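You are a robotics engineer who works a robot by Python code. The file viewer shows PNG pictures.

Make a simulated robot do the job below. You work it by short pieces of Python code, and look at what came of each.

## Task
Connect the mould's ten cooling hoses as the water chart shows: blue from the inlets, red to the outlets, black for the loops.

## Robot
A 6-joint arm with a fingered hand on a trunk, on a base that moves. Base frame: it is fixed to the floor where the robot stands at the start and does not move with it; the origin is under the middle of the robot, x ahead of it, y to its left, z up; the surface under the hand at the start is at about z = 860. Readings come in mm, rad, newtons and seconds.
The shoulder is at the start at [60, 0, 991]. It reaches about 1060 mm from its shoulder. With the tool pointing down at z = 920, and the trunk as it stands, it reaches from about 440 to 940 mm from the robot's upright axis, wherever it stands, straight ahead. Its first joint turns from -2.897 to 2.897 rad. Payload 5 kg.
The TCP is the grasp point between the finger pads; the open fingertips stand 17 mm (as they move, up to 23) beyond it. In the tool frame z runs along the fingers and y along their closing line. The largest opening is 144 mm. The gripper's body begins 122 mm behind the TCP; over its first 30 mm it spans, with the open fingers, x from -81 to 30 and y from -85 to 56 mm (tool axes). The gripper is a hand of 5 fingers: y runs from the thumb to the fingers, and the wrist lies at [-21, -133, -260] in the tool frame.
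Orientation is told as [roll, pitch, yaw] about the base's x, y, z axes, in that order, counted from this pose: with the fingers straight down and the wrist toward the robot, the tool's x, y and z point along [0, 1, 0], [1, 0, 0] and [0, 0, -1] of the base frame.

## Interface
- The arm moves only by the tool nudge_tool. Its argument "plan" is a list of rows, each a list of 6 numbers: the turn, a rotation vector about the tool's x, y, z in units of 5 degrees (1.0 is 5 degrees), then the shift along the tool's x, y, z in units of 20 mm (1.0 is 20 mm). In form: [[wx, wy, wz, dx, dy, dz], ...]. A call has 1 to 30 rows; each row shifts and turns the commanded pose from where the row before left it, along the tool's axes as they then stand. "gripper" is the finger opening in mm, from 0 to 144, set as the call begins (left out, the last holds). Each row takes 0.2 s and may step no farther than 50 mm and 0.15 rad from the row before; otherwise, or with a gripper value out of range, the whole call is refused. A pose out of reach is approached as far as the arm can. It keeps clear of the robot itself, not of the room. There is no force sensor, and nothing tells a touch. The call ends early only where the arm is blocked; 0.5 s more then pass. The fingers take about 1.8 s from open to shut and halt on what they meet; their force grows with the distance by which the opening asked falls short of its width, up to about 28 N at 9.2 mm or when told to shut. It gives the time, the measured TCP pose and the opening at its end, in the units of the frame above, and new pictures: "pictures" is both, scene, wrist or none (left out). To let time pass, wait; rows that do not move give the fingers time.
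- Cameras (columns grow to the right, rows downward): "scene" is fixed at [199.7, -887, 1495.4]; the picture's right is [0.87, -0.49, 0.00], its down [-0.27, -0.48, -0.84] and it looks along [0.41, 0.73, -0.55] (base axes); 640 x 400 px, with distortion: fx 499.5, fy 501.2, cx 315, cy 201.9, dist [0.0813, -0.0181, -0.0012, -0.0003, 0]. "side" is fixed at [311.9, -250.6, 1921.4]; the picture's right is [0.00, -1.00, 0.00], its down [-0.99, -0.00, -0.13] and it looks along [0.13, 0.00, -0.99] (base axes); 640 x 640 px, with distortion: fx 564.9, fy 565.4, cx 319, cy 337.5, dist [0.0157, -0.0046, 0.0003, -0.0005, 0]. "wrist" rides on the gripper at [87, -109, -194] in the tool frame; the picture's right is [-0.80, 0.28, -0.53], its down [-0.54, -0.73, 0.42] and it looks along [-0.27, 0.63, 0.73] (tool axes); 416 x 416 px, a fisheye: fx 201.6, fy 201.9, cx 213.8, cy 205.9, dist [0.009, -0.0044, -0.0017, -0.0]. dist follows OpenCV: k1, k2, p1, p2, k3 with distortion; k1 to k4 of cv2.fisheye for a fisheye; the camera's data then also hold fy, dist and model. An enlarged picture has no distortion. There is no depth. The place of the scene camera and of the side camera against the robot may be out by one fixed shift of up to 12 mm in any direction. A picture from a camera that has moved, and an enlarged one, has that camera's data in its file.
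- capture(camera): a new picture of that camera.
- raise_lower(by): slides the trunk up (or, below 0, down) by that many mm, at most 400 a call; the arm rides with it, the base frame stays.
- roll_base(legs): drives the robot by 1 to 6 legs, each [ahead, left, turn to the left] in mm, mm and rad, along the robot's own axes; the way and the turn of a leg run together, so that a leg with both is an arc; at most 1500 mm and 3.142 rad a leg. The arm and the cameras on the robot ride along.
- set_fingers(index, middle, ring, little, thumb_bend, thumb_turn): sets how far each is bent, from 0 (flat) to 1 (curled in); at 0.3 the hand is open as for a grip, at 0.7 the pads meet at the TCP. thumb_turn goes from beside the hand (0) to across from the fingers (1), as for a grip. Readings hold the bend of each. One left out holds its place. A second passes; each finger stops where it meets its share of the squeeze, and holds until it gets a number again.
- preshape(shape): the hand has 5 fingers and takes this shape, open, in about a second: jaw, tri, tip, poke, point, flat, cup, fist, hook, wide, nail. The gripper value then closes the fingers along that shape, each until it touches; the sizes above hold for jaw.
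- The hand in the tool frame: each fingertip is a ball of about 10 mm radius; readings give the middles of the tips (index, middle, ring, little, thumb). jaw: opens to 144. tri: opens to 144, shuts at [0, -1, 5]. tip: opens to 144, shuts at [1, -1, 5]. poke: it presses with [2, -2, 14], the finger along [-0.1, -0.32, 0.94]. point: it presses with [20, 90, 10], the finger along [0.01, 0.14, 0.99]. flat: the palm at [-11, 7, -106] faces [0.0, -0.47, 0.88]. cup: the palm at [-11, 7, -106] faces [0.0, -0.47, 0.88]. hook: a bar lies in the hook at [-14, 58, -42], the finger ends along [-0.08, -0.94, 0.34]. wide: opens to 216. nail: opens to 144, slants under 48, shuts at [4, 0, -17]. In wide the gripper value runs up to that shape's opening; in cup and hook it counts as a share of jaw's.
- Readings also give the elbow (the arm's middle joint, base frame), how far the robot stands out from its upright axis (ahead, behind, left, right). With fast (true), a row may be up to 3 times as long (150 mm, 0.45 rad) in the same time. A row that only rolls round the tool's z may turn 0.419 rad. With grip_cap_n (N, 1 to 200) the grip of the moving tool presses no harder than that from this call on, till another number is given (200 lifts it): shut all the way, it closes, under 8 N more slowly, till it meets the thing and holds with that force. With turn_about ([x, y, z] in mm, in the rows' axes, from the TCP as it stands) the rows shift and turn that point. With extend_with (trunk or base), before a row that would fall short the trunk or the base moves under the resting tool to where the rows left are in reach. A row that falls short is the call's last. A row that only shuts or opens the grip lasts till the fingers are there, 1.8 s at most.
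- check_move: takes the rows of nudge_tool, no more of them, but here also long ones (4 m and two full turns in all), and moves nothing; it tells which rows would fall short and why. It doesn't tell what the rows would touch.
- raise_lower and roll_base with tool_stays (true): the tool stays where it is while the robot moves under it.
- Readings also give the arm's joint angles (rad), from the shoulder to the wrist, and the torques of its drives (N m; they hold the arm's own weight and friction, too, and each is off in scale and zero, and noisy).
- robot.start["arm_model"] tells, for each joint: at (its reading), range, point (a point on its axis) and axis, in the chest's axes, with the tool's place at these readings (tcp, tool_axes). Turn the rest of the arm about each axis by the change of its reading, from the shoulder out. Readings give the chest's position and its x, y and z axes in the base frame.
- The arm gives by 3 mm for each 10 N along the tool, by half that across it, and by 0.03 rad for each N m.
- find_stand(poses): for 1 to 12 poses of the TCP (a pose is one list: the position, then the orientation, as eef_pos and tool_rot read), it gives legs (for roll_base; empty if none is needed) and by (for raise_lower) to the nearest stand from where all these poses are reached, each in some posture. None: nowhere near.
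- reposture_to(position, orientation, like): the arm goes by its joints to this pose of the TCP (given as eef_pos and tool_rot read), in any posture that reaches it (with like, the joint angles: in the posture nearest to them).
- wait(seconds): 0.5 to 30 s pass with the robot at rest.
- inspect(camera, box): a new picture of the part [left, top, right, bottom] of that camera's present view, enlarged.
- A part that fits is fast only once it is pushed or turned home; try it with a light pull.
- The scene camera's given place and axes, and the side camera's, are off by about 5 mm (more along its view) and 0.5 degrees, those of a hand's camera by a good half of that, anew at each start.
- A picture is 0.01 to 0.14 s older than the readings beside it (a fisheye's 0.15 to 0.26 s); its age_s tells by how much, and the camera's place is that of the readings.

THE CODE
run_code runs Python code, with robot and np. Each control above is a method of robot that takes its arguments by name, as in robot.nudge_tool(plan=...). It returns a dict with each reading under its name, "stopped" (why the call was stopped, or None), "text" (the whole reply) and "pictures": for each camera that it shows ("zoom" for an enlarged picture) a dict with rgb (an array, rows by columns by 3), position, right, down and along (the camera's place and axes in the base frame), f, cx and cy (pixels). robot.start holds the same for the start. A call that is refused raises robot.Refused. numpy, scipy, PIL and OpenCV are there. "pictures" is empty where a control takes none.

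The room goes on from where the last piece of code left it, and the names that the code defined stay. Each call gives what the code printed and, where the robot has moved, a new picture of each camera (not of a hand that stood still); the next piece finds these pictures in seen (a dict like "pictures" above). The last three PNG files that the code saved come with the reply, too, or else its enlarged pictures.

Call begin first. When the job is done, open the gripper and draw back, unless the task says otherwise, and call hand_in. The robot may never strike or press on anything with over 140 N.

Request:
begin()

```text
The code runs in /workdir/runs/start0.
time_s: 0.0
eef_pos: [531.5, 192.3, 1152.9]
tool_rot: [0.001, -0.002, -0.002]
grip_width: 143.5
shape: jaw
bend: [0.3, 0.3, 0.3, 0.3, 0.3, 0.97]
fingertips: [[8.6, 81.1, 4.5], [-16.0, 81.9, 5.9], [-39.5, 82.9, 0.5], [-60.5, 80.0, -26.0], [-0.5, -82.5, 3.0]]
joint angles: [-0.466, -0.187, 0.0, 1.688, -0.661, 1.258, 0.187]
joint torques: [2.12, -13.81, 0.3, -18.3, -1.17, -1.99, -0.4]
elbow: [33.5, -13.1, 1344.7]
trunk travel left (down, up): [-400.0, 190.0]
robot x, y, heading: [2.1, -0.6, -0.002]
stands out: [640.0, 319.0, 319.0, 319.0]
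chest position: [0.8, 1.0, 991.2]
chest axes: [[1.0, 0.0, -0.0005], [0.0, 1.0, -0.0008], [0.0005, 0.0008, 1.0]]
at 0 s; pictures: scene, wrist, side
```

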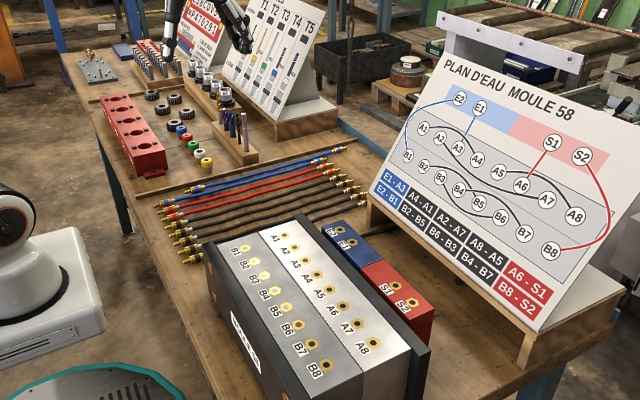

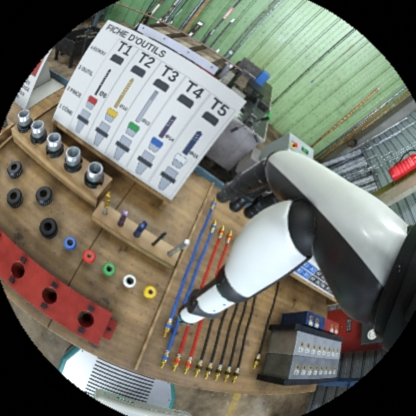

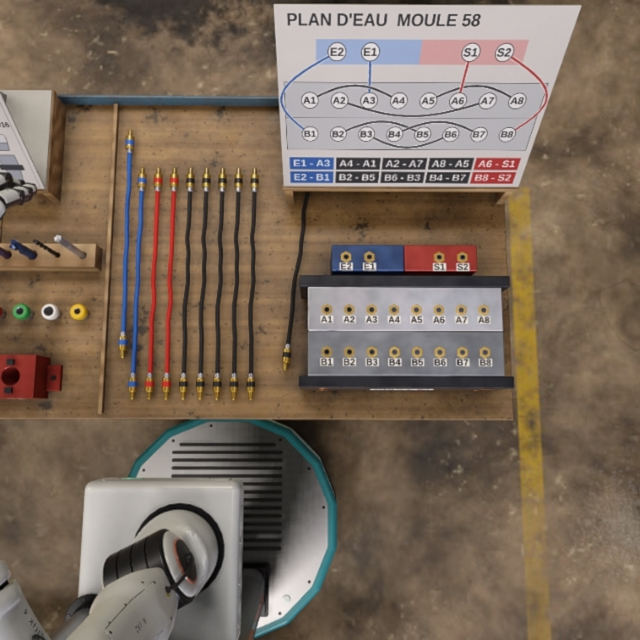

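```python
import numpy as np, cv2, json
from PIL import Image
print(robot.start.keys())
print(robot.start['arm_model'])
for k,v in robot.start['pictures'].items():
    print(k,{a:b for a,b in v.items() if a!='rgb'})
r=robot.inspect(camera='side',box=[270,0,590,200]); Image.fromarray(r['pictures']['zoom']['rgb']).save('a.png')
print(r['text']); print({a:b for a,b in r['pictures']['zoom'].items() if a!='rgb'})
r=robot.inspect(camera='side',box=[280,220,530,410]); Image.fromarray(r['pictures']['zoom']['rgb']).save('b.png')
r=robot.inspect(camera='side',box=[90,110,350,420]); Image.fromarray(r['pictures']['zoom']['rgb']).save('c.png')
```

```text
dict_keys(['stopped', 'text', 'time_s', 'eef_pos', 'tool_rot', 'grip_width', 'shape', 'bend', 'fingertips', 'joint angles', 'joint torques', 'elbow', 'trunk travel left (down, up)', 'robot x, y, heading', 'stands out', 'chest position', 'chest axes', 'pictures', 'arm_model'])
{'at': [-0.46565, -0.18745, 0.0, 1.68756, -0.66183, 1.25908, 0.18605], 'range': [[-2.86234, 2.86234], [-1.46608, 2.05949], [0.0, 0.0], [0.03491, 2.56563], [-2.86234, 2.86234], [-2.86234, 2.86234], [-3.00197, 3.00197]], 'point': [[59.6, -0.6, -171.4], [59.5, -0.8, 0.3], [41.8, -9.7, 104.5], [34.8, -13.4, 355.1], [149.4, 44.1, 403.5], [398.0, 169.1, 423.4], [440.2, 169.2, 367.5]], 'axis': [[0.0005, 0.0008, -1.0], [-0.449, 0.8936, 0.0005], [0.0, 0.0, 0.0], [-0.449, 0.8936, 0.0005], [0.8913, 0.4478, 0.0713], [0.1729, 0.8517, -0.4948], [0.602, 0.0012, -0.7985]], 'slides': [False, False, False, False, False, False, False], 'tcp': [531.4, 190.7, 163.2], 'tool_axes': [[-0.0003, 1.0, 0.0013], [1.0, 0.0003, 0.0002], [0.0002, 0.0013, -1.0]]}
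scene {'position': array([ 199.7, -887. , 1495.4]), 'right': array([ 0.8741, -0.4857,  0.    ]), 'down': array([-0.2658, -0.4783, -0.837 ]), 'along': array([ 0.4065,  0.7317, -0.5472]), 'f': 499.5, 'cx': 315.0, 'cy': 201.9, 'fy': 501.2, 'dist': array([ 0.0813, -0.0181, -0.0012, -0.0003,  0.    ]), 'model': 'radial', 'age_s': 0.042}
wrist {'position': array([ 424. ,  279.9, 1347.1]), 'right': array([ 0.2855, -0.7957,  0.5342]), 'down': array([-0.7265, -0.5433, -0.4209]), 'along': array([ 0.6251, -0.2679, -0.7332]), 'f': 201.6, 'cx': 213.8, 'cy': 205.9, 'fy': 201.9, 'dist': array([ 0.009 , -0.0044, -0.0017, -0.    ]), 'model': 'fisheye', 'age_s': 0.244}
side {'position': array([ 311.9, -250.6, 1921.4]), 'right': array([ 8.e-04, -1.e+00,  0.e+00]), 'down': array([-9.912e-01, -8.000e-04, -1.326e-01]), 'along': array([ 1.326e-01,  1.000e-04, -9.912e-01]), 'f': 564.9, 'cx': 319.0, 'cy': 337.5, 'fy': 565.4, 'dist': array([ 0.0157, -0.0046,  0.0003, -0.0005,  0.    ]), 'model': 'radial', 'age_s': 0.015}
2.01 times; it has an f, cx and cy of its own
{'position': array([ 311.9, -250.6, 1921.4]), 'right': array([ 8.e-04, -1.e+00,  0.e+00]), 'down': array([-9.912e-01, -8.000e-04, -1.326e-01]), 'along': array([ 1.326e-01,  1.000e-04, -9.912e-01]), 'f': 1133.0, 'cx': 98.1, 'cy': 675.6, 'age_s': 0.015}
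at 0 s; pictures: a.png, b.png, c.png
```

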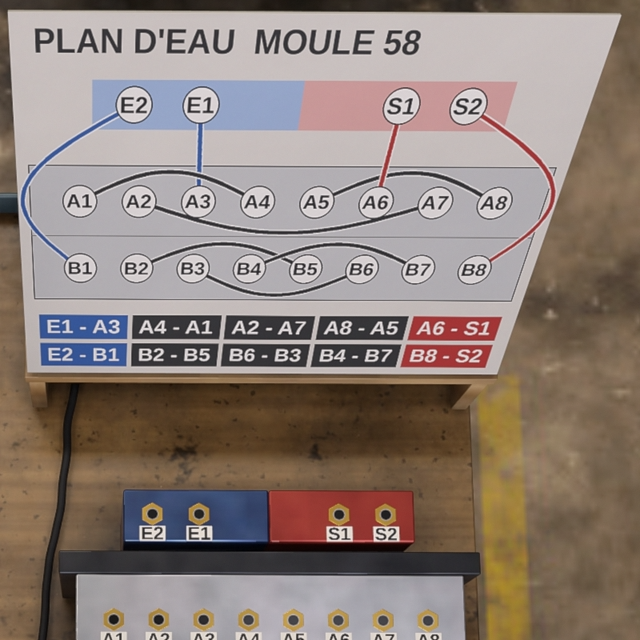

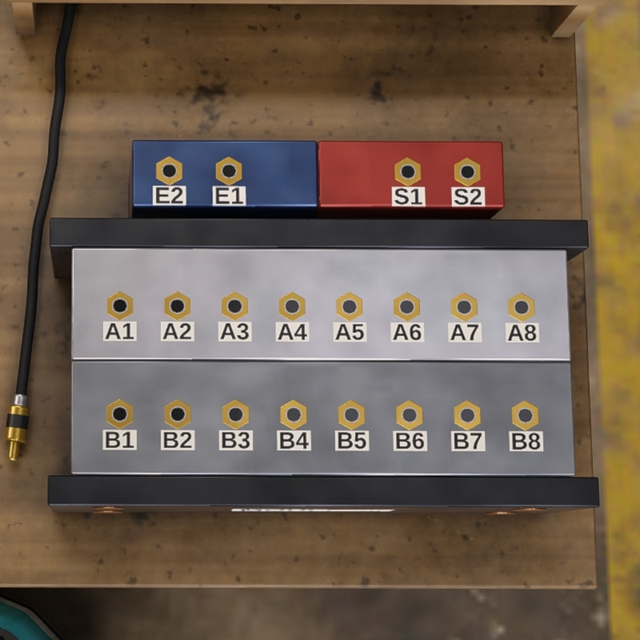

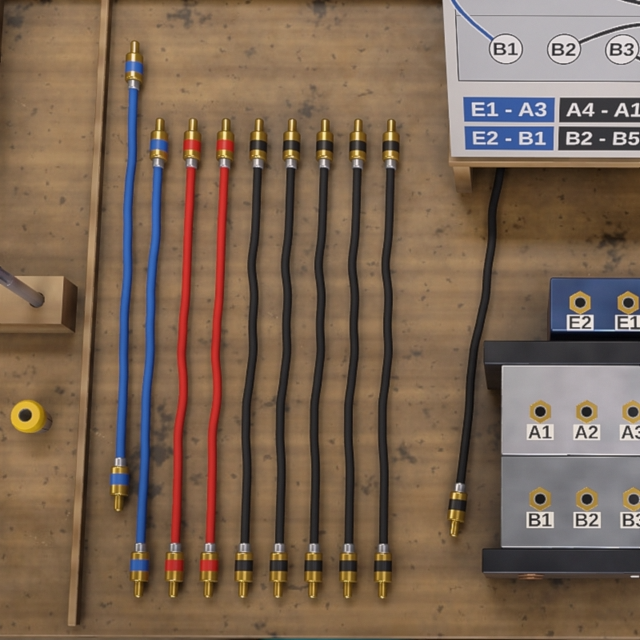

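```python
def zoom(cam,box,name=None):
    r=robot.inspect(camera=cam,box=[int(b) for b in box]); p=r['pictures']['zoom']
    if name: Image.fromarray(p['rgb']).save(name)
    return p
z1=zoom('scene',[140,130,380,280],'a.png')
z2=zoom('scene',[200,200,440,400],'b.png')
z3=zoom('side',[110,320,215,425],'c.png')
```

```text
at 0 s; pictures: a.png, b.png, c.png
```

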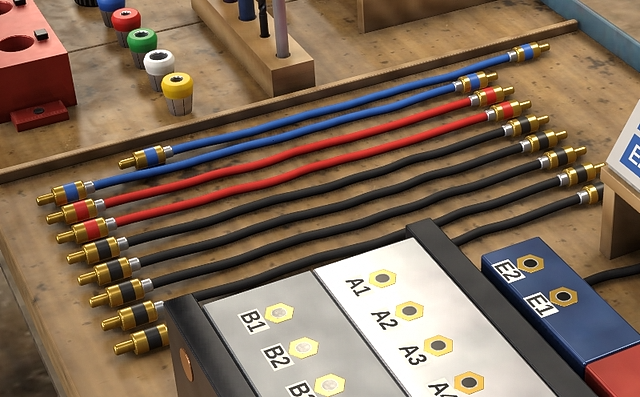

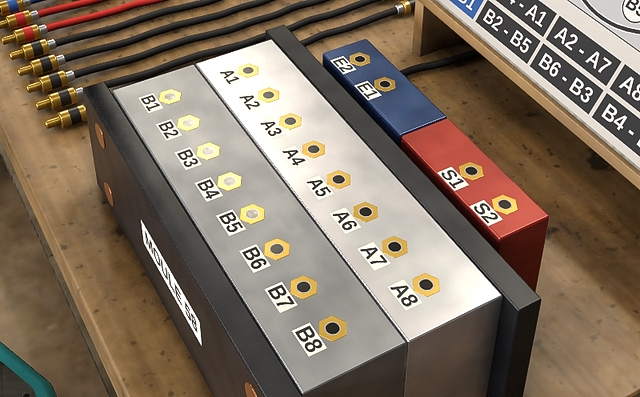

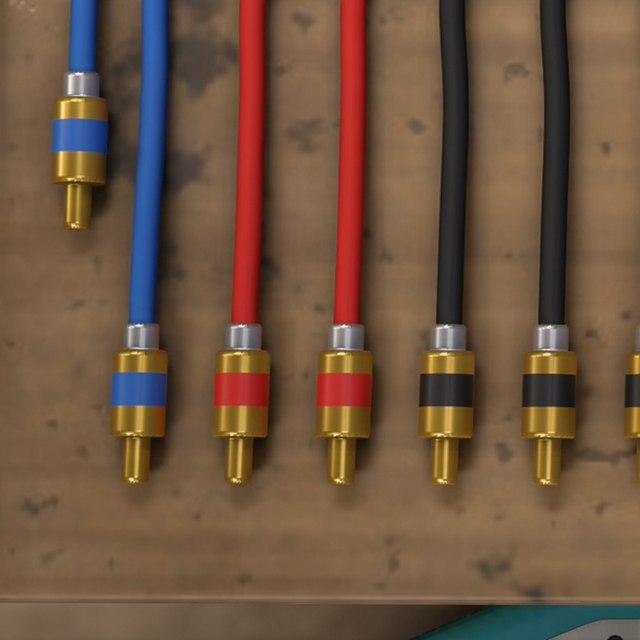

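```python
from scipy.spatial.transform import Rotation as Rot
def camR(p): 
    R=np.array([p['right'],p['down'],p['along']],float).T
    u,s,vt=np.linalg.svd(R); return u@vt
def ray(p,uv):
    uv=np.array(uv,float).reshape(-1,1,2)
    K=np.array([[p['f'],0,p['cx']],[0,p.get('fy',p['f']),p['cy']],[0,0,1]])
    if p.get('model')=='fisheye':
        d=np.array(p['dist'])[:4]
        xd=(uv[:,0,0]-p['cx'])/K[0,0]; yd=(uv[:,0,1]-p['cy'])/K[1,1]
        rd=np.hypot(xd,yd); th=rd.copy()
        for _ in range(20): th=rd/(1+d[0]*th**2+d[1]*th**4+d[2]*th**6+d[3]*th**8)
        v=np.stack([np.sin(th)*xd/np.maximum(rd,1e-9),np.sin(th)*yd/np.maximum(rd,1e-9),np.cos(th)],1)
    else:
        n=cv2.undistortPoints(uv,K,np.array(p['dist']) if 'dist' in p else None)[:,0]
        v=np.c_[n,np.ones(len(n))]
    v=v@camR(p).T; v/=np.linalg.norm(v,axis=1)[:,None]
    return v[0] if len(v)==1 else v
def proj(p,X):
    X=np.array(X,float).reshape(-1,3); c=(X-p['position'])@camR(p)
    K=np.array([[p['f'],0,p['cx']],[0,p.get('fy',p['f']),p['cy']],[0,0,1]])
    if p.get('model')=='fisheye':
        d=p['dist']; r=np.hypot(c[:,0],c[:,1]); th=np.arctan2(r,c[:,2]); rd=th*(1+d[0]*th**2+d[1]*th**4+d[2]*th**6+d[3]*th**8)
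        uv=np.stack([K[0,0]*rd*c[:,0]/r+K[0,2],K[1,1]*rd*c[:,1]/r+K[1,2]],1)
    else:
        uv=cv2.projectPoints(c,np.zeros(3),np.zeros(3),K,np.array(p['dist']) if 'dist' in p else None)[0][:,0]
    return uv[0] if len(uv)==1 else uv
def onz(p,uv,z):
    v=ray(p,uv); o=np.array(p['position'])
    if v.ndim==1: return o+v*(z-o[2])/v[2]
    return o+v*((z-o[2])/v[:,2])[:,None]
def tri(obs):
    A=np.zeros((3,3));b=np.zeros(3);L=[]
    for p,uv in obs:
        v=ray(p,uv);M=np.eye(3)-np.outer(v,v);A+=M;b+=M@p['position'];L.append((M,p['position']))
    X=np.linalg.solve(A,b)
    return X,[round(float(np.linalg.norm(M@(X-o))),1) for M,o in L]
np.set_printoptions(precision=2,suppress=True,linewidth=160)
zs=zoom('side',[280,220,530,410])
print(zs['rgb'].shape,z2['rgb'].shape)
S_side={'E2':(169.5,171),'E1':(229,171),'S1':(408,171.5),'S2':(467.5,171.5),'A1':(120,305.5),'A4':(292,306),'A8':(521,307),'B1':(120,414),'B8':(525,415)}
S_sc={'E2':(363,59),'E1':(385,84),'S1':(471,171),'S2':(504.5,204),'A1':(247.5,70.5),'A4':(313.5,149),'A8':(426,285),'B1':(170,96.5),'B8':(332.5,328)}
for k in S_side: print(k,*tri([(zs,S_side[k]),(z2,S_sc[k])]))
zc=zoom('side',[90,110,350,420])
print('tip blue2',*tri([(zc,(138,598)),(z1,(38,201))]))
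print('tip blue2 far',*tri([(zc,(160,118)),(z1,(497,76))]))
print('tip blue1 far',*tri([(zc,(135,40)),(z1,(549,46))]))
print('tip blk5',*tri([(zc,(383,598)),(z1,(115,349))]))
z4=zoom('scene',[330,160,450,280],'a.png')
z5=zoom('scene',[420,180,640,400],'b.png')
z6=zoom('side',[230,70,380,220],'c.png')
```

```text
(640, 640, 3) (397, 640, 3)
E2 [ 578.21 -297.44  980.83] [1.3, 1.3]
E1 [ 576.93 -336.72  981.17] [0.1, 0.1]
S1 [ 576.7  -456.36  980.41] [0.1, 0.1]
S2 [ 576.71 -496.09  980.6 ] [0.1, 0.1]
A1 [ 485.48 -263.75  980.73] [0.1, 0.1]
A4 [ 485.71 -377.45  980.1 ] [0.2, 0.2]
A8 [ 485.5  -529.05  978.97] [0.4, 0.4]
B1 [ 414.07 -263.82  980.05] [0.4, 0.4]
B8 [ 414.05 -529.05  978.96] [0.7, 0.7]
tip blue2 [336.54  90.52 882.3 ] [0.6, 0.6]
tip blue2 far [779.45  89.22 885.32] [1.0, 1.0]
tip blue1 far [855.16 115.3  887.39] [1.3, 1.3]
tip blk5 [ 336.83 -125.88  881.24] [0.7, 0.7]
at 0 s; pictures: a.png, b.png, c.png
```

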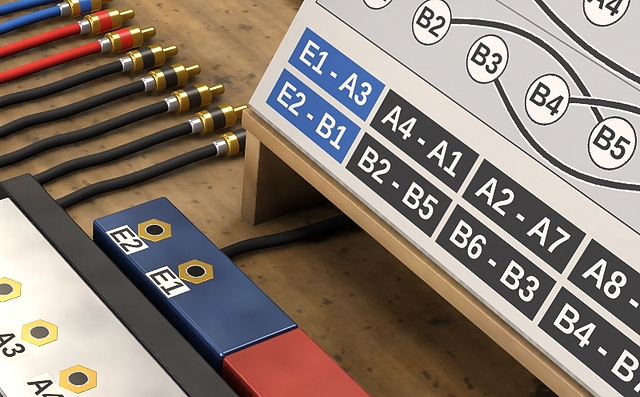

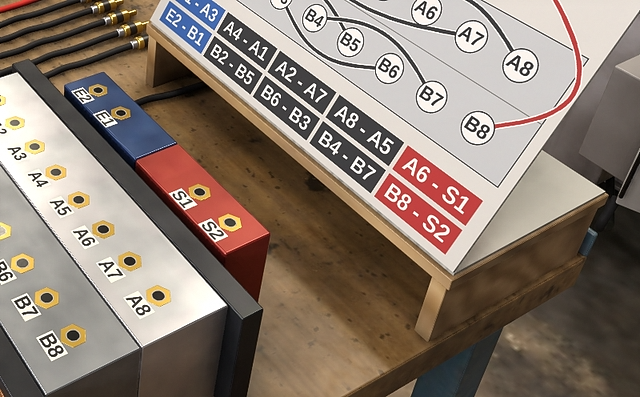

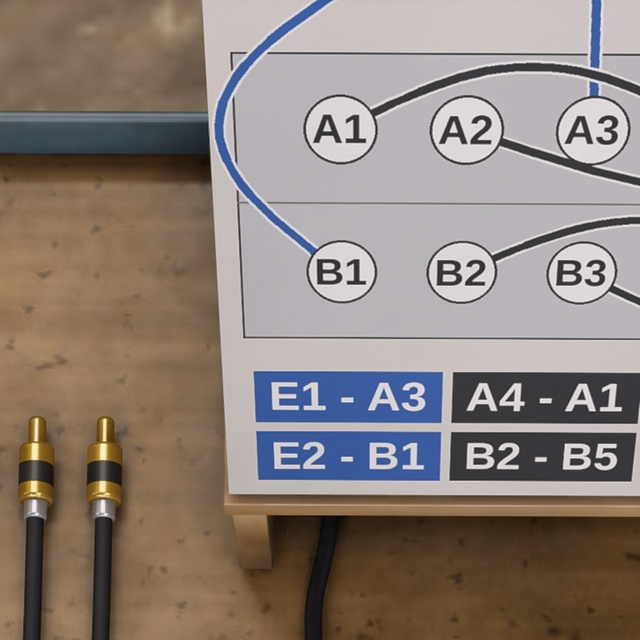

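```python
import time,datetime
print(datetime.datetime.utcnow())
R0=np.array([[0,1,0],[1,0,0],[0,0,-1]],float).T
def rpy2R(rpy): return Rot.from_euler('xyz',rpy).as_matrix()@R0
def R2rpy(R): return Rot.from_matrix(R@R0.T).as_euler('xyz')
ST={'r':robot.start}
def upd(r): ST['r']=r; return r
def pose(r=None):
    r=r or ST['r']; return np.array(r['eef_pos'],float),rpy2R(r['tool_rot'])
for s in ['tri','tip','nail','jaw']:
    r=upd(robot.preshape(shape=s)); print(s,r['bend'],r['fingertips'],r['grip_width'])
    if s!='jaw':
      for g in [60,30,16,0]:
        r=upd(robot.nudge_tool(plan=[[0]*6]*3,gripper=g)); print('  ',g,r['bend'],r['fingertips'],r['grip_width'])
print(r['text'])
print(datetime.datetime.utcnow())
```

```text
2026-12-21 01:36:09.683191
tri [0.31, 0.3, 0.94, 0.92, 0.31, 0.97] [[11.9, 80.0, 4.8], [-13.2, 82.0, 6.3], [-36.0, -9.7, -75.3], [-52.0, -12.9, -78.6], [-0.5, -82.5, 3.0]] 142.2
   60 [0.53, 0.54, 0.95, 0.96, 0.54, 1.0] [[11.7, 39.5, 6.0], [-12.2, 39.8, 5.5], [-35.4, -10.1, -78.5], [-51.0, -11.9, -87.1], [0.4, -41.2, 4.4]] 59.3
   30 [0.61, 0.62, 0.95, 0.96, 0.62, 1.0] [[13.3, 24.7, 5.7], [-11.6, 25.2, 6.3], [-35.4, -10.1, -78.5], [-51.0, -11.9, -87.1], [0.3, -26.0, 4.6]] 27.8
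   16 [0.66, 0.66, 0.95, 0.96, 0.66, 1.0] [[12.1, 16.1, 6.0], [-11.9, 17.4, 5.9], [-34.4, -10.0, -79.6], [-51.3, -12.1, -88.8], [-0.5, -19.5, 3.8]] 15.3
   0 [0.71, 0.71, 0.99, 1.0, 0.71, 1.0] [[11.3, 6.9, 4.9], [-12.8, 4.8, 3.5], [-34.5, -9.9, -85.4], [-50.8, -10.2, -95.1], [-0.4, -3.7, 3.4]] 0.0
tip [0.32, 0.91, 0.97, 0.98, 0.31, 0.98] [[2.5, 75.6, 5.8], [-12.8, -8.3, -62.5], [-35.0, -11.0, -82.8], [-52.4, -10.8, -91.2], [-0.2, -78.4, 4.2]] 135.8
   60 [0.53, 0.93, 0.95, 0.96, 0.53, 1.0] [[0.3, 39.4, 5.1], [-12.3, -5.3, -66.6], [-35.5, -10.1, -77.4], [-52.5, -12.0, -88.8], [-0.8, -42.2, 4.0]] 60.9
   30 [0.61, 0.93, 0.95, 0.96, 0.62, 1.0] [[-0.3, 24.0, 6.1], [-12.3, -5.3, -66.6], [-35.5, -10.1, -77.4], [-52.5, -12.0, -88.8], [-0.3, -26.6, 3.7]] 28.8
   16 [0.65, 0.93, 0.95, 0.96, 0.66, 1.0] [[1.6, 18.1, 5.8], [-12.3, -5.3, -66.6], [-35.3, -9.3, -79.2], [-52.5, -12.0, -88.8], [0.7, -19.0, 4.5]] 15.0
   0 [0.69, 0.96, 0.98, 0.99, 0.7, 1.0] [[4.3, 5.8, 5.8], [-11.9, -4.7, -73.5], [-35.2, -10.2, -85.6], [-51.3, -10.9, -93.3], [0.2, -10.9, 3.2]] 0.0
nail [0.32, 0.94, 0.96, 0.98, 0.31, 0.98] [[0.2, 77.8, 4.4], [-12.1, -6.4, -68.7], [-35.1, -10.6, -80.0], [-50.8, -13.1, -89.7], [-0.1, -74.9, 4.9]] 136.0
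   60 [0.58, 0.93, 0.95, 0.96, 0.48, 1.0] [[-0.5, 40.3, -4.9], [-12.0, -4.9, -66.6], [-35.7, -9.7, -77.6], [-51.8, -10.8, -87.4], [-0.1, -41.0, -7.3]] 59.4
   30 [0.71, 0.93, 0.95, 0.96, 0.48, 1.0] [[3.5, 25.1, -15.9], [-11.8, -4.8, -67.1], [-34.9, -10.1, -78.7], [-51.7, -11.5, -88.6], [2.9, -26.9, -17.7]] 27.8
   16 [0.73, 0.93, 0.95, 0.96, 0.51, 1.0] [[4.5, 18.5, -15.7], [-11.5, -5.5, -66.1], [-34.9, -10.1, -78.7], [-51.7, -11.5, -88.6], [3.3, -19.8, -17.5]] 15.6
   0 [0.75, 0.97, 0.99, 1.0, 0.58, 1.0] [[5.7, 7.1, -14.7], [-12.2, -4.6, -76.1], [-34.8, -9.9, -87.5], [-50.9, -9.5, -95.5], [3.1, -9.2, -18.1]] 0.2
jaw [0.33, 0.37, 0.34, 0.4, 0.33, 0.98] [[6.4, 75.0, 6.1], [-15.7, 68.6, 6.2], [-40.3, 75.7, 1.8], [-61.5, 67.5, -19.8], [-0.2, -77.8, 3.8]] 130.2
time_s: 25.1
eef_pos: [532.8, 190.3, 1153.8]
tool_rot: [0.001, 0.0, 0.0]
grip_width: 130.2
shape: jaw
bend: [0.33, 0.37, 0.34, 0.4, 0.33, 0.98]
fingertips: [[6.4, 75.0, 6.1], [-15.7, 68.6, 6.2], [-40.3, 75.7, 1.8], [-61.5, 67.5, -19.8], [-0.2, -77.8, 3.8]]
joint angles: [-0.464, -0.188, 0.0, 1.688, -0.66, 1.26, 0.182]
joint torques: [1.41, -13.97, 0.42, -18.22, -1.26, -1.94, -0.43]
elbow: [37.4, -14.3, 1345.9]
trunk travel left (down, up): [-400.0, 190.0]
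robot x, y, heading: [2.1, -0.6, -0.002]
stands out: [637.0, 319.0, 319.0, 319.0]
chest position: [0.8, 1.0, 991.2]
chest axes: [[1.0, 0.0, -0.0005], [0.0, 1.0, -0.0008], [0.0005, 0.0008, 1.0]]
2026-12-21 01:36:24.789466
at 25 s; pictures: scene, wrist, side
```

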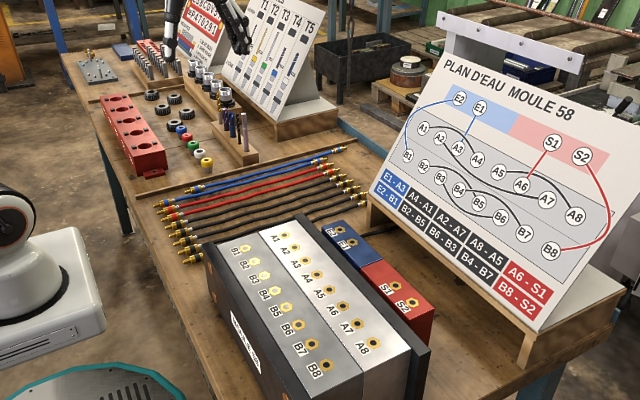

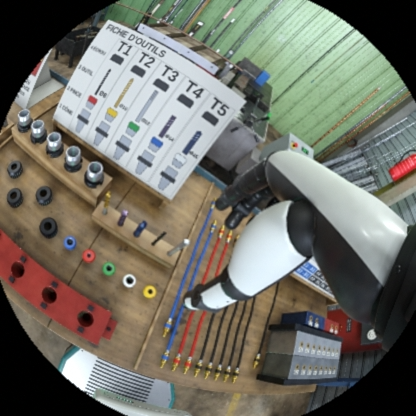

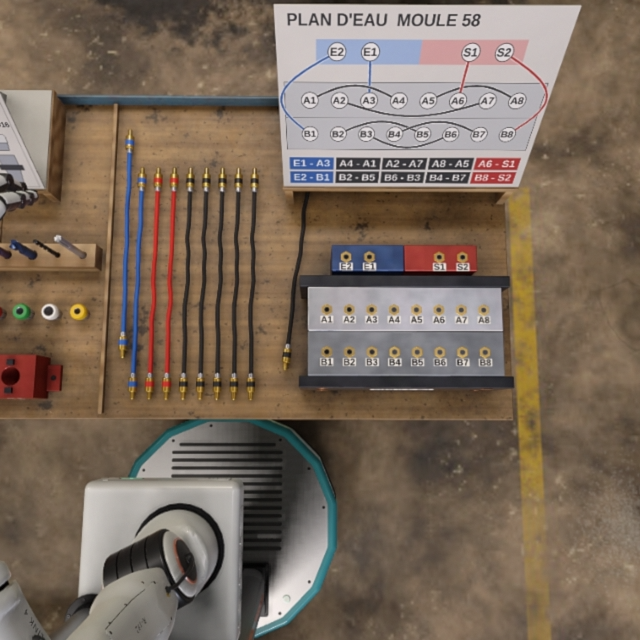

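```python
AM=robot.start['arm_model']
J=[0,1,3,4,5,6]
q0=np.array(AM['at']);PT=np.array(AM['point']);AX=np.array(AM['axis']);RNG=np.array(AM['range'])
TCP0=np.array(AM['tcp']);TA0=np.array(AM['tool_axes']).T
def chest(r=None):
    r=r or ST['r']; return np.array(r['chest position']),np.array(r['chest axes']).T
def fk(q,ch=None,full=False):
    cp,cR=ch or chest()
    R=cR.copy();t=cp.copy();pts=[];axs=[]
    for j in J:
        a=AX[j]/np.linalg.norm(AX[j]);p=PT[j]
        pts.append(R@p+t);axs.append(R@a)
        Rj=Rot.from_rotvec(a*(q[j]-q0[j])).as_matrix()
        t=t+R@(p-Rj@p);R=R@Rj
    if full: return R@TCP0+t,R@TA0,np.array(pts),np.array(axs)
    return R@TCP0+t,R@TA0
def ik(p,R,q,ch=None,it=60):
    q=np.array(q,float)
    for _ in range(it):
        pp,RR,pts,axs=fk(q,ch,True)
        e=np.r_[(p-pp)/300,Rot.from_matrix(R@RR.T).as_rotvec()]
        if np.linalg.norm(e)<1e-4: break
        Jm=np.array([np.r_[np.cross(a,pp-c)/300,a] for a,c in zip(axs,pts)]).T
        dq=np.linalg.solve(Jm.T@Jm+1e-4*np.eye(6),Jm.T@e)
        m=np.abs(dq).max()
        if m>0.3:dq*=0.3/m
        q[J]+=dq; q=np.clip(q,RNG[:,0],RNG[:,1])
    return q,np.linalg.norm(e)
def rows_between(p0,R0_,p1,R1,step=40,rstep=0.13,nmin=1):
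    rv=Rot.from_matrix(R0_.T@R1).as_rotvec()
    n=int(max(nmin,np.ceil(np.linalg.norm(p1-p0)/step),np.ceil(np.linalg.norm(rv)/rstep)))
    rows=[];Rc=R0_.copy();dR=Rot.from_rotvec(rv/n).as_matrix()
    for i in range(n):
        d=Rc.T@((p1-p0)/n)
        rows.append(list(np.degrees(rv/n)/5)+list(d/20)); Rc=Rc@dR
    return [[float(x) for x in r] for r in rows]
def show(r=None):
    r=r or ST['r']; print('t',r['time_s'],'pos',r['eef_pos'],'rot',r['tool_rot'],'w',r['grip_width'],'q',r['joint angles'],'stop',r['stopped'])
CMD={'p':pose()[0],'R':pose()[1]}
def move(p=None,R=None,g=None,step=40,rstep=0.13,nmin=1,frm='cmd',verbose=True,**kw):
    p0,R0_=(CMD['p'],CMD['R']) if frm=='cmd' else pose()
    p=p0 if p is None else np.array(p,float); R=R0_ if R is None else R
    rows=rows_between(p0,R0_,p,R,step,rstep,nmin)
    for i in range(0,len(rows),30):
        a=dict(plan=rows[i:i+30],**kw)
        if g is not None and i==0:a['gripper']=g
        r=upd(robot.nudge_tool(**a))
        if r['stopped']: 
            print('STOPPED',r['stopped']); CMD['p'],CMD['R']=pose(); return r
    CMD['p'],CMD['R']=p,R
    pm,Rm=pose()
    if verbose: print('moved',pm,'err',pm-p,'rerr',np.degrees(Rot.from_matrix(Rm@R.T).as_rotvec()),'w',r['grip_width'])
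    return r
print(fk(ST['r']['joint angles'])[0],pose()[0])
r=upd(robot.preshape(shape='tri'))
move([600,-50,1100],R0,g=30)
print(ST['r']['text'])
zoom('scene',[150,0,450,190],'a.png');zoom('side',[60,130,360,430],'b.png');
```

```text
[ 531.96  191.19 1153.8 ] [ 532.8  190.3 1153.8]
moved [ 599.6  -48.6 1099.9] err [-0.4  1.4 -0.1] rerr [ 0.06 -0.   -0.11] w 28.6
time_s: 29.2
eef_pos: [599.6, -48.6, 1099.9]
tool_rot: [0.001, 0.0, -0.002]
grip_width: 28.6
shape: tri
bend: [0.61, 0.62, 0.95, 0.96, 0.62, 1.0]
fingertips: [[13.2, 24.6, 6.1], [-12.5, 25.7, 6.3], [-36.7, -9.6, -78.4], [-51.9, -11.0, -88.1], [-0.3, -25.9, 4.2]]
joint angles: [0.171, -0.112, 0.0, 1.745, -0.14, 1.023, -0.497]
joint torques: [1.86, -16.41, 0.41, -18.47, 0.19, -1.58, -0.33]
elbow: [58.7, -1.4, 1346.9]
joints allow a turn about the tool's z of: [2.094, -1.745]
trunk travel left (down, up): [-400.0, 190.0]
robot x, y, heading: [2.1, -0.6, -0.002]
stands out: [679.0, 319.0, 319.0, 319.0]
chest position: [0.9, 0.5, 991.2]
chest axes: [[1.0, -0.0001, -0.0006], [0.0001, 1.0, -0.0003], [0.0006, 0.0003, 1.0]]
at 29 s; pictures: scene, wrist, side, a.png, b.png
```

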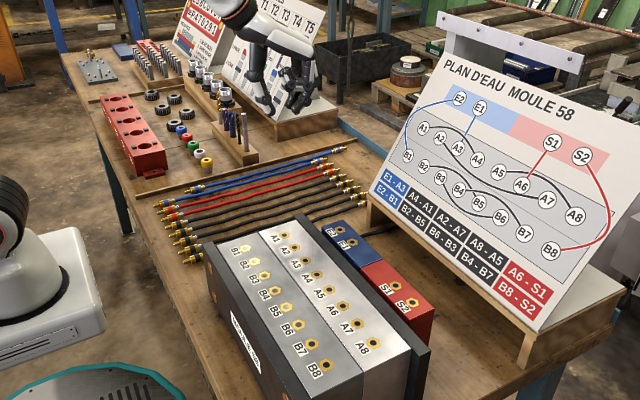

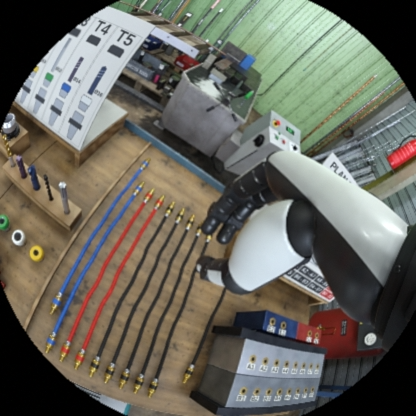

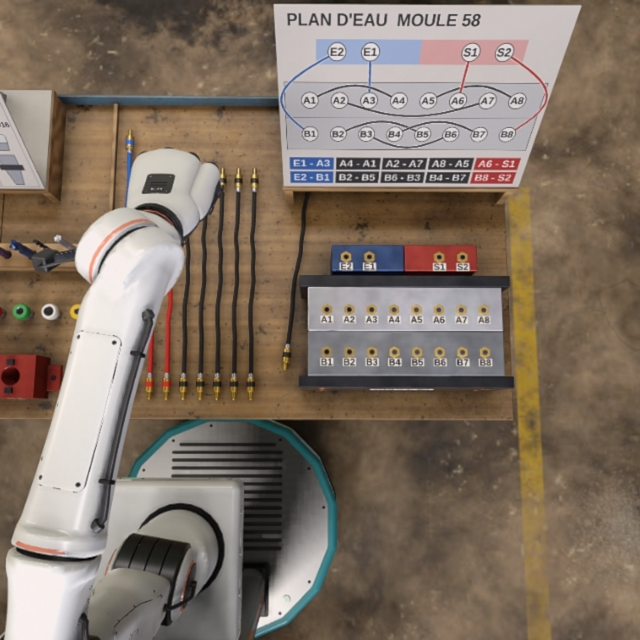

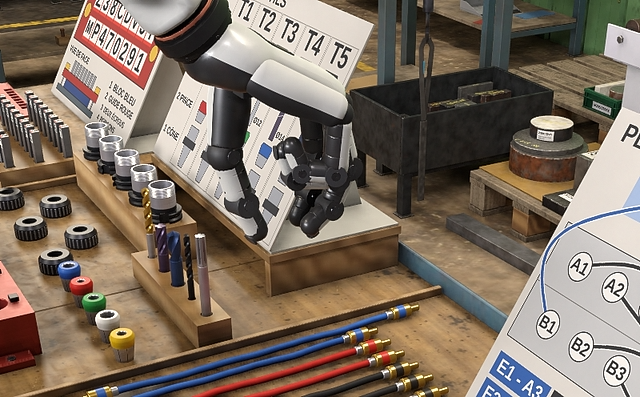

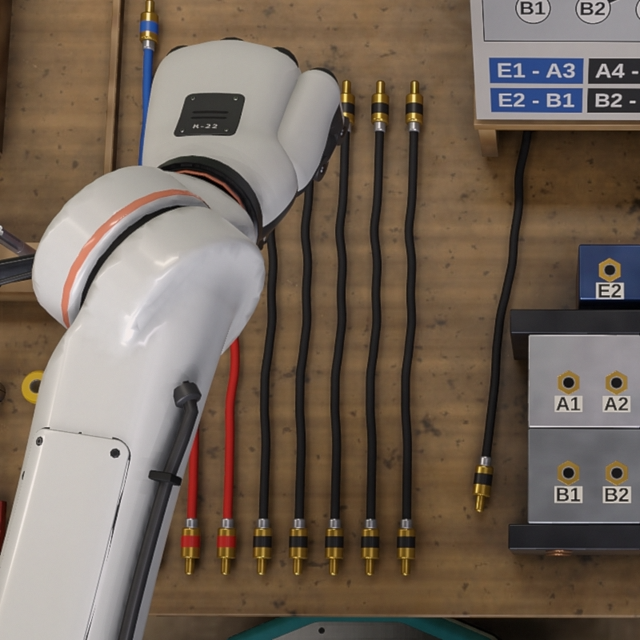

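```python
move([480,-420,1150],R0,g=16)
sc=robot.capture(camera='scene')['pictures']['scene']
u=proj(sc,pose()[0]);print(u)
zoom('scene',[u[0]-130,u[1]-130,u[0]+126,u[1]+30],'a.png')
zoom('wrist',[160,170,320,330],'b.png');
print(ST['r']['fingertips'])
```

```text
moved [ 478.3 -418.4 1149. ] err [-1.7  1.6 -1. ] rerr [ 0.06 -0.   -0.11] w 15.4
[327.34 195.5 ]
[[12.0, 18.6, 4.5], [-11.8, 17.9, 6.0], [-34.3, -10.1, -76.9], [-52.1, -12.3, -87.7], [-0.1, -19.0, 3.5]]
at 32 s; pictures: scene, wrist, side, a.png, b.png
```

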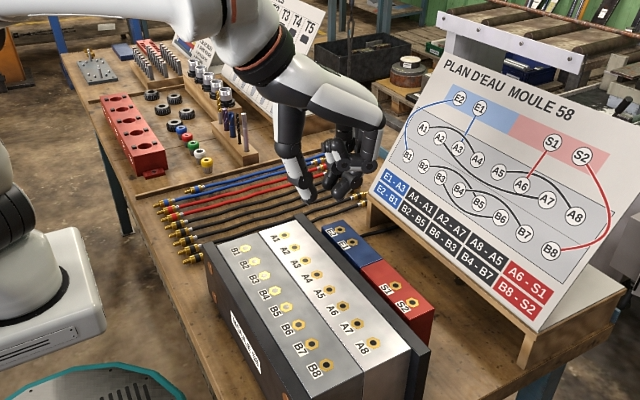

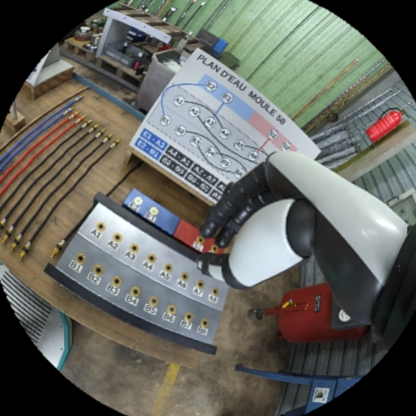

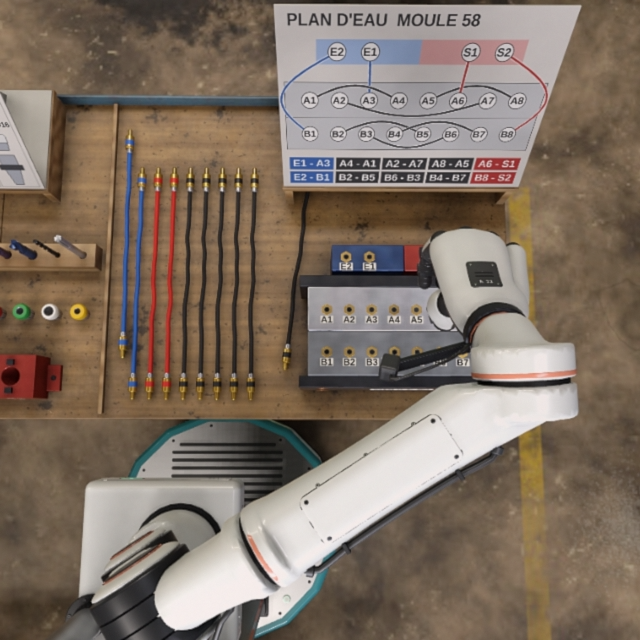

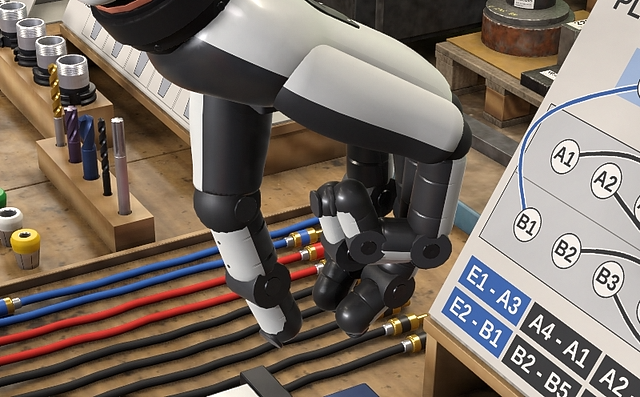

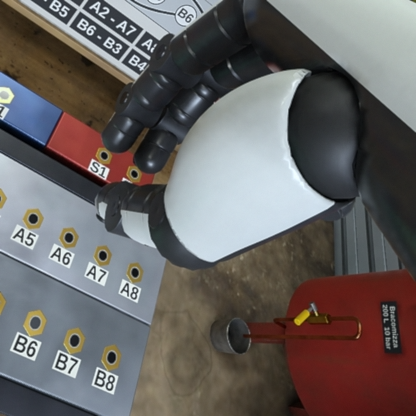

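```python
move([480,-150,1150],R0)
p=zoom('wrist',[170,300,240,370],'a.png');print({a:b for a,b in p.items() if a!='rgb'})
zoom('scene',[300,300,400,400],'b.png')
p=zoom('wrist',[200,230,416,416],'c.png');print({a:b for a,b in p.items() if a!='rgb'})
w=robot.capture(camera='wrist')['pictures']['wrist'];print({a:b for a,b in w.items() if a!='rgb'})
pm,Rm=pose();print(Rm.T@(w['position']-pm),Rm.T@camR(w))
```

```text
moved [ 479.  -149.5 1150.8] err [-1.   0.5  0.8] rerr [ 0.06 -0.   -0.11] w 15.4
{'position': array([ 371.3,  -61. , 1344. ]), 'right': array([ 0.29, -0.8 ,  0.53]), 'down': array([-0.73, -0.54, -0.42]), 'along': array([ 0.62, -0.27, -0.73]), 'f': 727.7, 'cx': 250.6, 'cy': -365.9, 'age_s': 0.241}
{'position': array([ 371.3,  -61. , 1344. ]), 'right': array([ 0.29, -0.8 ,  0.53]), 'down': array([-0.73, -0.54, -0.42]), 'along': array([ 0.62, -0.27, -0.73]), 'f': 184.4, 'cx': 20.4, 'cy': 20.4, 'age_s': 0.241}
{'position': array([ 371.3,  -61. , 1344. ]), 'right': array([ 0.29, -0.8 ,  0.53]), 'down': array([-0.73, -0.54, -0.42]), 'along': array([ 0.62, -0.27, -0.73]), 'f': 201.6, 'cx': 213.8, 'cy': 205.9, 'fy': 201.9, 'dist': array([ 0.01, -0.  , -0.  , -0.  ]), 'model': 'fisheye', 'age_s': 0.241}
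[  88.48 -107.88 -193.11] [[-0.8  -0.54 -0.27]
 [ 0.29 -0.73  0.63]
 [-0.53  0.42  0.73]]
at 35 s; pictures: scene, wrist, side, a.png, b.png, c.png
```

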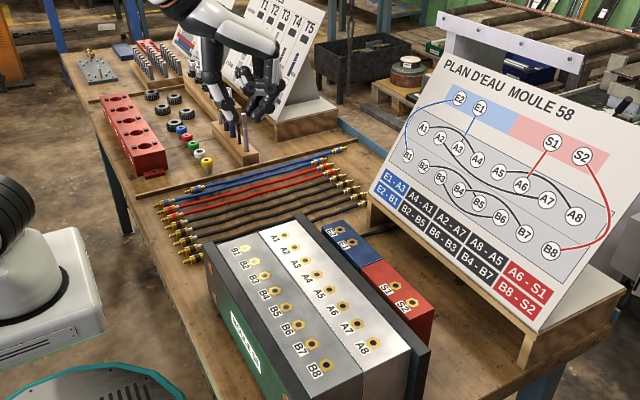

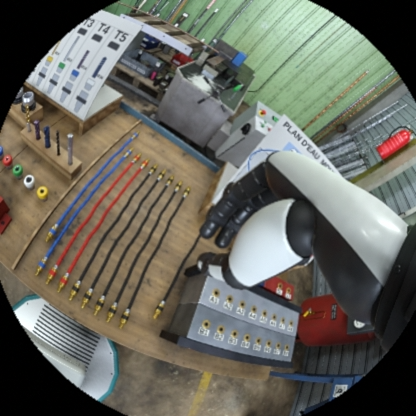

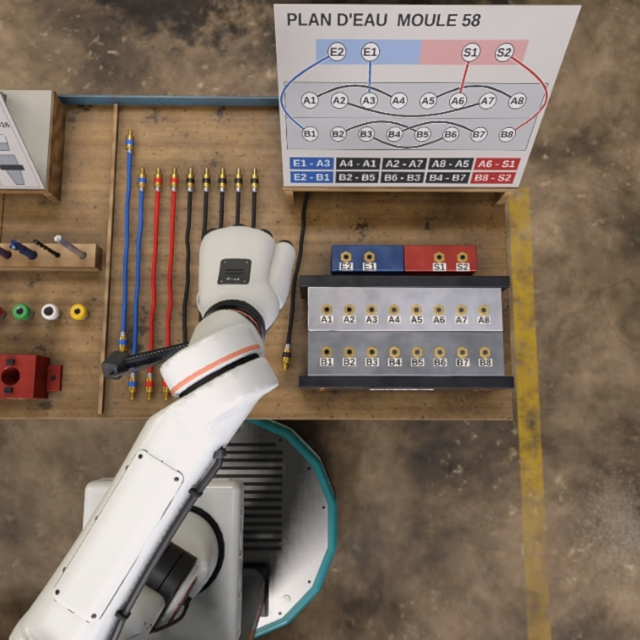

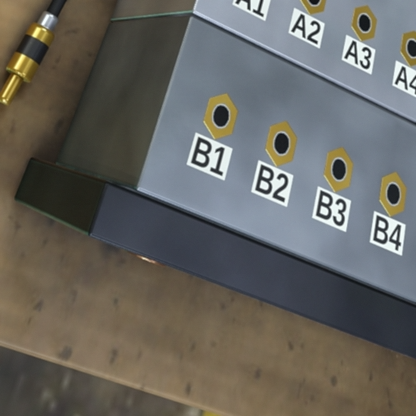

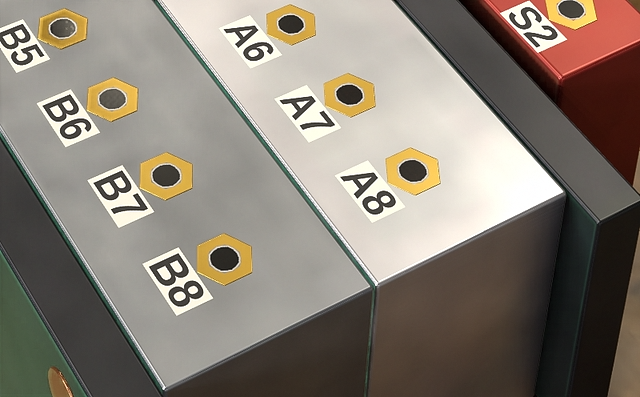

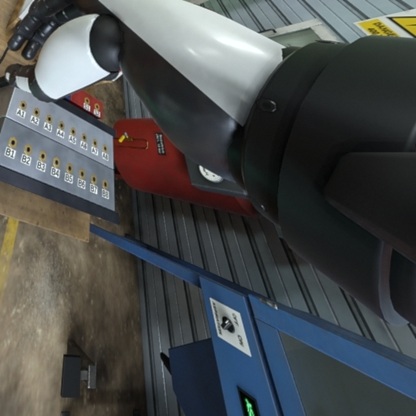

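```python
SOCK0={}
for i in range(8):
    SOCK0['A%d'%(i+1)]=np.array([485.5,-263.8-37.9*i,980.]);SOCK0['B%d'%(i+1)]=np.array([414.,-263.8-37.9*i,980.])
for k,y in [('E2',-297.3),('E1',-336.9),('S1',-456.3),('S2',-496.1)]: SOCK0[k]=np.array([577.,y,980.])
def patch(p,C,half=16,res=0.2,e1=(0,-1,0),e2=(-1,0,0),half2=None):
    half2=half2 or half
    n=int(2*half/res);n2=int(2*half2/res);g=(np.arange(n)-n/2+.5)*res;g2=(np.arange(n2)-n2/2+.5)*res
    U,V=np.meshgrid(g,g2);X=np.array(C)+U[...,None]*np.array(e1)+V[...,None]*np.array(e2)
    uv=proj(p,X.reshape(-1,3)).reshape(n2,n,2).astype(np.float32)
    return cv2.remap(p['rgb'],uv[...,0],uv[...,1],cv2.INTER_CUBIC),X
def det_sock(p,C,half=22):
    im,X=patch(p,C,half,0.25)
    f=im.astype(float);y=((f[...,0]+f[...,1])/2-f[...,2])/(f.sum(2)/3+20)
    m=((y>0.30)&(f[...,1]>0.55*f[...,0])).astype(np.uint8)
    cs,h=cv2.findContours(m,cv2.RETR_CCOMP,cv2.CHAIN_APPROX_NONE)
    best=None
    for i,c in enumerate(cs):
        if h[0][i][3]<0: continue
        a=cv2.contourArea(c)*0.0625
        if 55<a<150:
            M=cv2.moments(c);u=M['m10']/M['m00'];v=M['m01']/M['m00']
            (cu,cv_),rr=cv2.minEnclosingCircle(c)
            if a/(np.pi*(rr*.25)**2)<0.78: continue
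            Xc=X[0,0]+u*(X[0,1]-X[0,0])+v*(X[1,0]-X[0,0])
            d=np.linalg.norm(Xc-C)
            if best is None or d<best[0]: best=(d,Xc,a)
    if best is None or best[0]>15: return None
    return proj(p,best[1]),best[1],best[2]
def zoom_at(cam,Xs,margin=10,name=None,base=None,minw=0):
    b=base or robot.capture(camera=cam)['pictures'][cam]
    uv=proj(b,Xs).reshape(-1,2);H,W=b['rgb'].shape[:2]
    lo=uv.min(0)-margin;hi=uv.max(0)+margin
    c=(lo+hi)/2;h=np.maximum((hi-lo)/2,minw/2);lo=c-h;hi=c+h
    return zoom(cam,[max(0,lo[0]),max(0,lo[1]),min(W,hi[0]),min(H,hi[1])],name)
OBS=[]
def collect(cam,groups,off=np.zeros(3),tag=None):
    b=robot.capture(camera=cam)['pictures'][cam];n=0
    for gk in groups:
        try: p=zoom_at(cam,[SOCK0[k]+off for k in gk],margin=14,base=b)
        except Exception as e: print(e);continue
        for k in gk:
            d=det_sock(p,SOCK0[k]+off)
            if d is not None: OBS.append(dict(cam=cam,k=k,p={a:v for a,v in p.items() if a!='rgb'},uv=d[0],X=d[1],a=d[2],tag=tag));n+=1
    return n
GR=[['A1','A2','A3','A4','B1','B2','B3','B4'],['A5','A6','A7','A8','B5','B6','B7','B8'],['E1','E2'],['S1','S2']]
print(collect('side',GR),collect('scene',GR),collect('wrist',GR,tag=0))
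for o in OBS: print(o['cam'],o['k'],o['X']-SOCK0[o['k']],round(o['a']))
```

```text
20 20 18
side A1 [0.26 0.24 0.  ] 91
side A2 [0.13 0.22 0.  ] 91
side A3 [0.03 0.22 0.  ] 91
side A4 [-0.08  0.23  0.  ] 91
side B1 [-0.11  0.41  0.  ] 90
side B2 [-0.22  0.4   0.  ] 90
side B3 [-0.33  0.41  0.  ] 90
side B4 [-0.42  0.43  0.  ] 90
side A5 [-0.22  0.24  0.  ] 91
side A6 [-0.36  0.27  0.  ] 91
side A7 [-0.47  0.33  0.  ] 91
side A8 [-0.56  0.36  0.  ] 91
side B5 [-0.54  0.44  0.  ] 90
side B6 [-0.64  0.47  0.  ] 90
side B7 [-0.74  0.51  0.  ] 89
side B8 [-0.87  0.56  0.  ] 90
side E1 [0.37 0.29 0.  ] 89
side E2 [0.49 0.58 0.  ] 89
side S1 [-0.11 -0.    0.  ] 88
side S2 [-0.23 -0.07  0.  ] 88
scene A1 [0.8  1.29 0.  ] 89
scene A2 [0.68 0.81 0.  ] 88
scene A3 [0.61 0.55 0.  ] 88
scene A4 [0.54 0.27 0.  ] 88
scene B1 [0.58 0.53 0.  ] 89
scene B2 [0.47 0.17 0.  ] 87
scene B3 [ 0.51 -0.15  0.  ] 88
scene B4 [ 0.45 -0.36  0.  ] 88
scene A5 [0.4  0.12 0.  ] 89
scene A6 [ 0.3  -0.01  0.  ] 88
scene A7 [ 0.2  -0.11  0.  ] 88
scene A8 [ 0.11 -0.13  0.  ] 87
scene B5 [ 0.37 -0.45  0.  ] 88
scene B6 [ 0.36 -0.59  0.  ] 86
scene B7 [ 0.31 -0.65  0.  ] 86
scene B8 [ 0.27 -0.65  0.  ] 87
scene E1 [0.87 1.67 0.  ] 89
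scene E2 [0.99 2.27 0.  ] 89
scene S1 [0.29 0.59 0.  ] 86
scene S2 [0.12 0.4  0.  ] 86
wrist A1 [ 2.66 -5.16  0.  ] 95
wrist A2 [ 2.69 -4.44  0.  ] 96
wrist A3 [ 2.75 -3.78  0.  ] 97
wrist A4 [ 2.76 -3.11  0.  ] 98
wrist B1 [ 3.84 -5.39  0.  ] 93
wrist B2 [ 3.85 -4.72  0.  ] 93
wrist B3 [ 3.87 -4.09  0.  ] 94
wrist B4 [ 3.9  -3.41  0.  ] 95
wrist A5 [ 2.81 -2.37  0.  ] 98
wrist A6 [ 2.86 -1.74  0.  ] 99
wrist A7 [ 2.91 -1.14  0.  ] 99
wrist A8 [ 2.94 -0.56  0.  ] 101
wrist B5 [ 3.92 -2.8   0.  ] 96
wrist B6 [ 3.93 -2.19  0.  ] 97
wrist B7 [ 3.94 -1.64  0.  ] 97
wrist B8 [ 3.98 -1.09  0.  ] 98
wrist S1 [ 1.06 -1.28  0.  ] 91
wrist S2 [ 1.13 -0.7   0.  ] 92
at 35 s; pictures: 058_zoom.png, 059_zoom.png, 060_zoom.png
```

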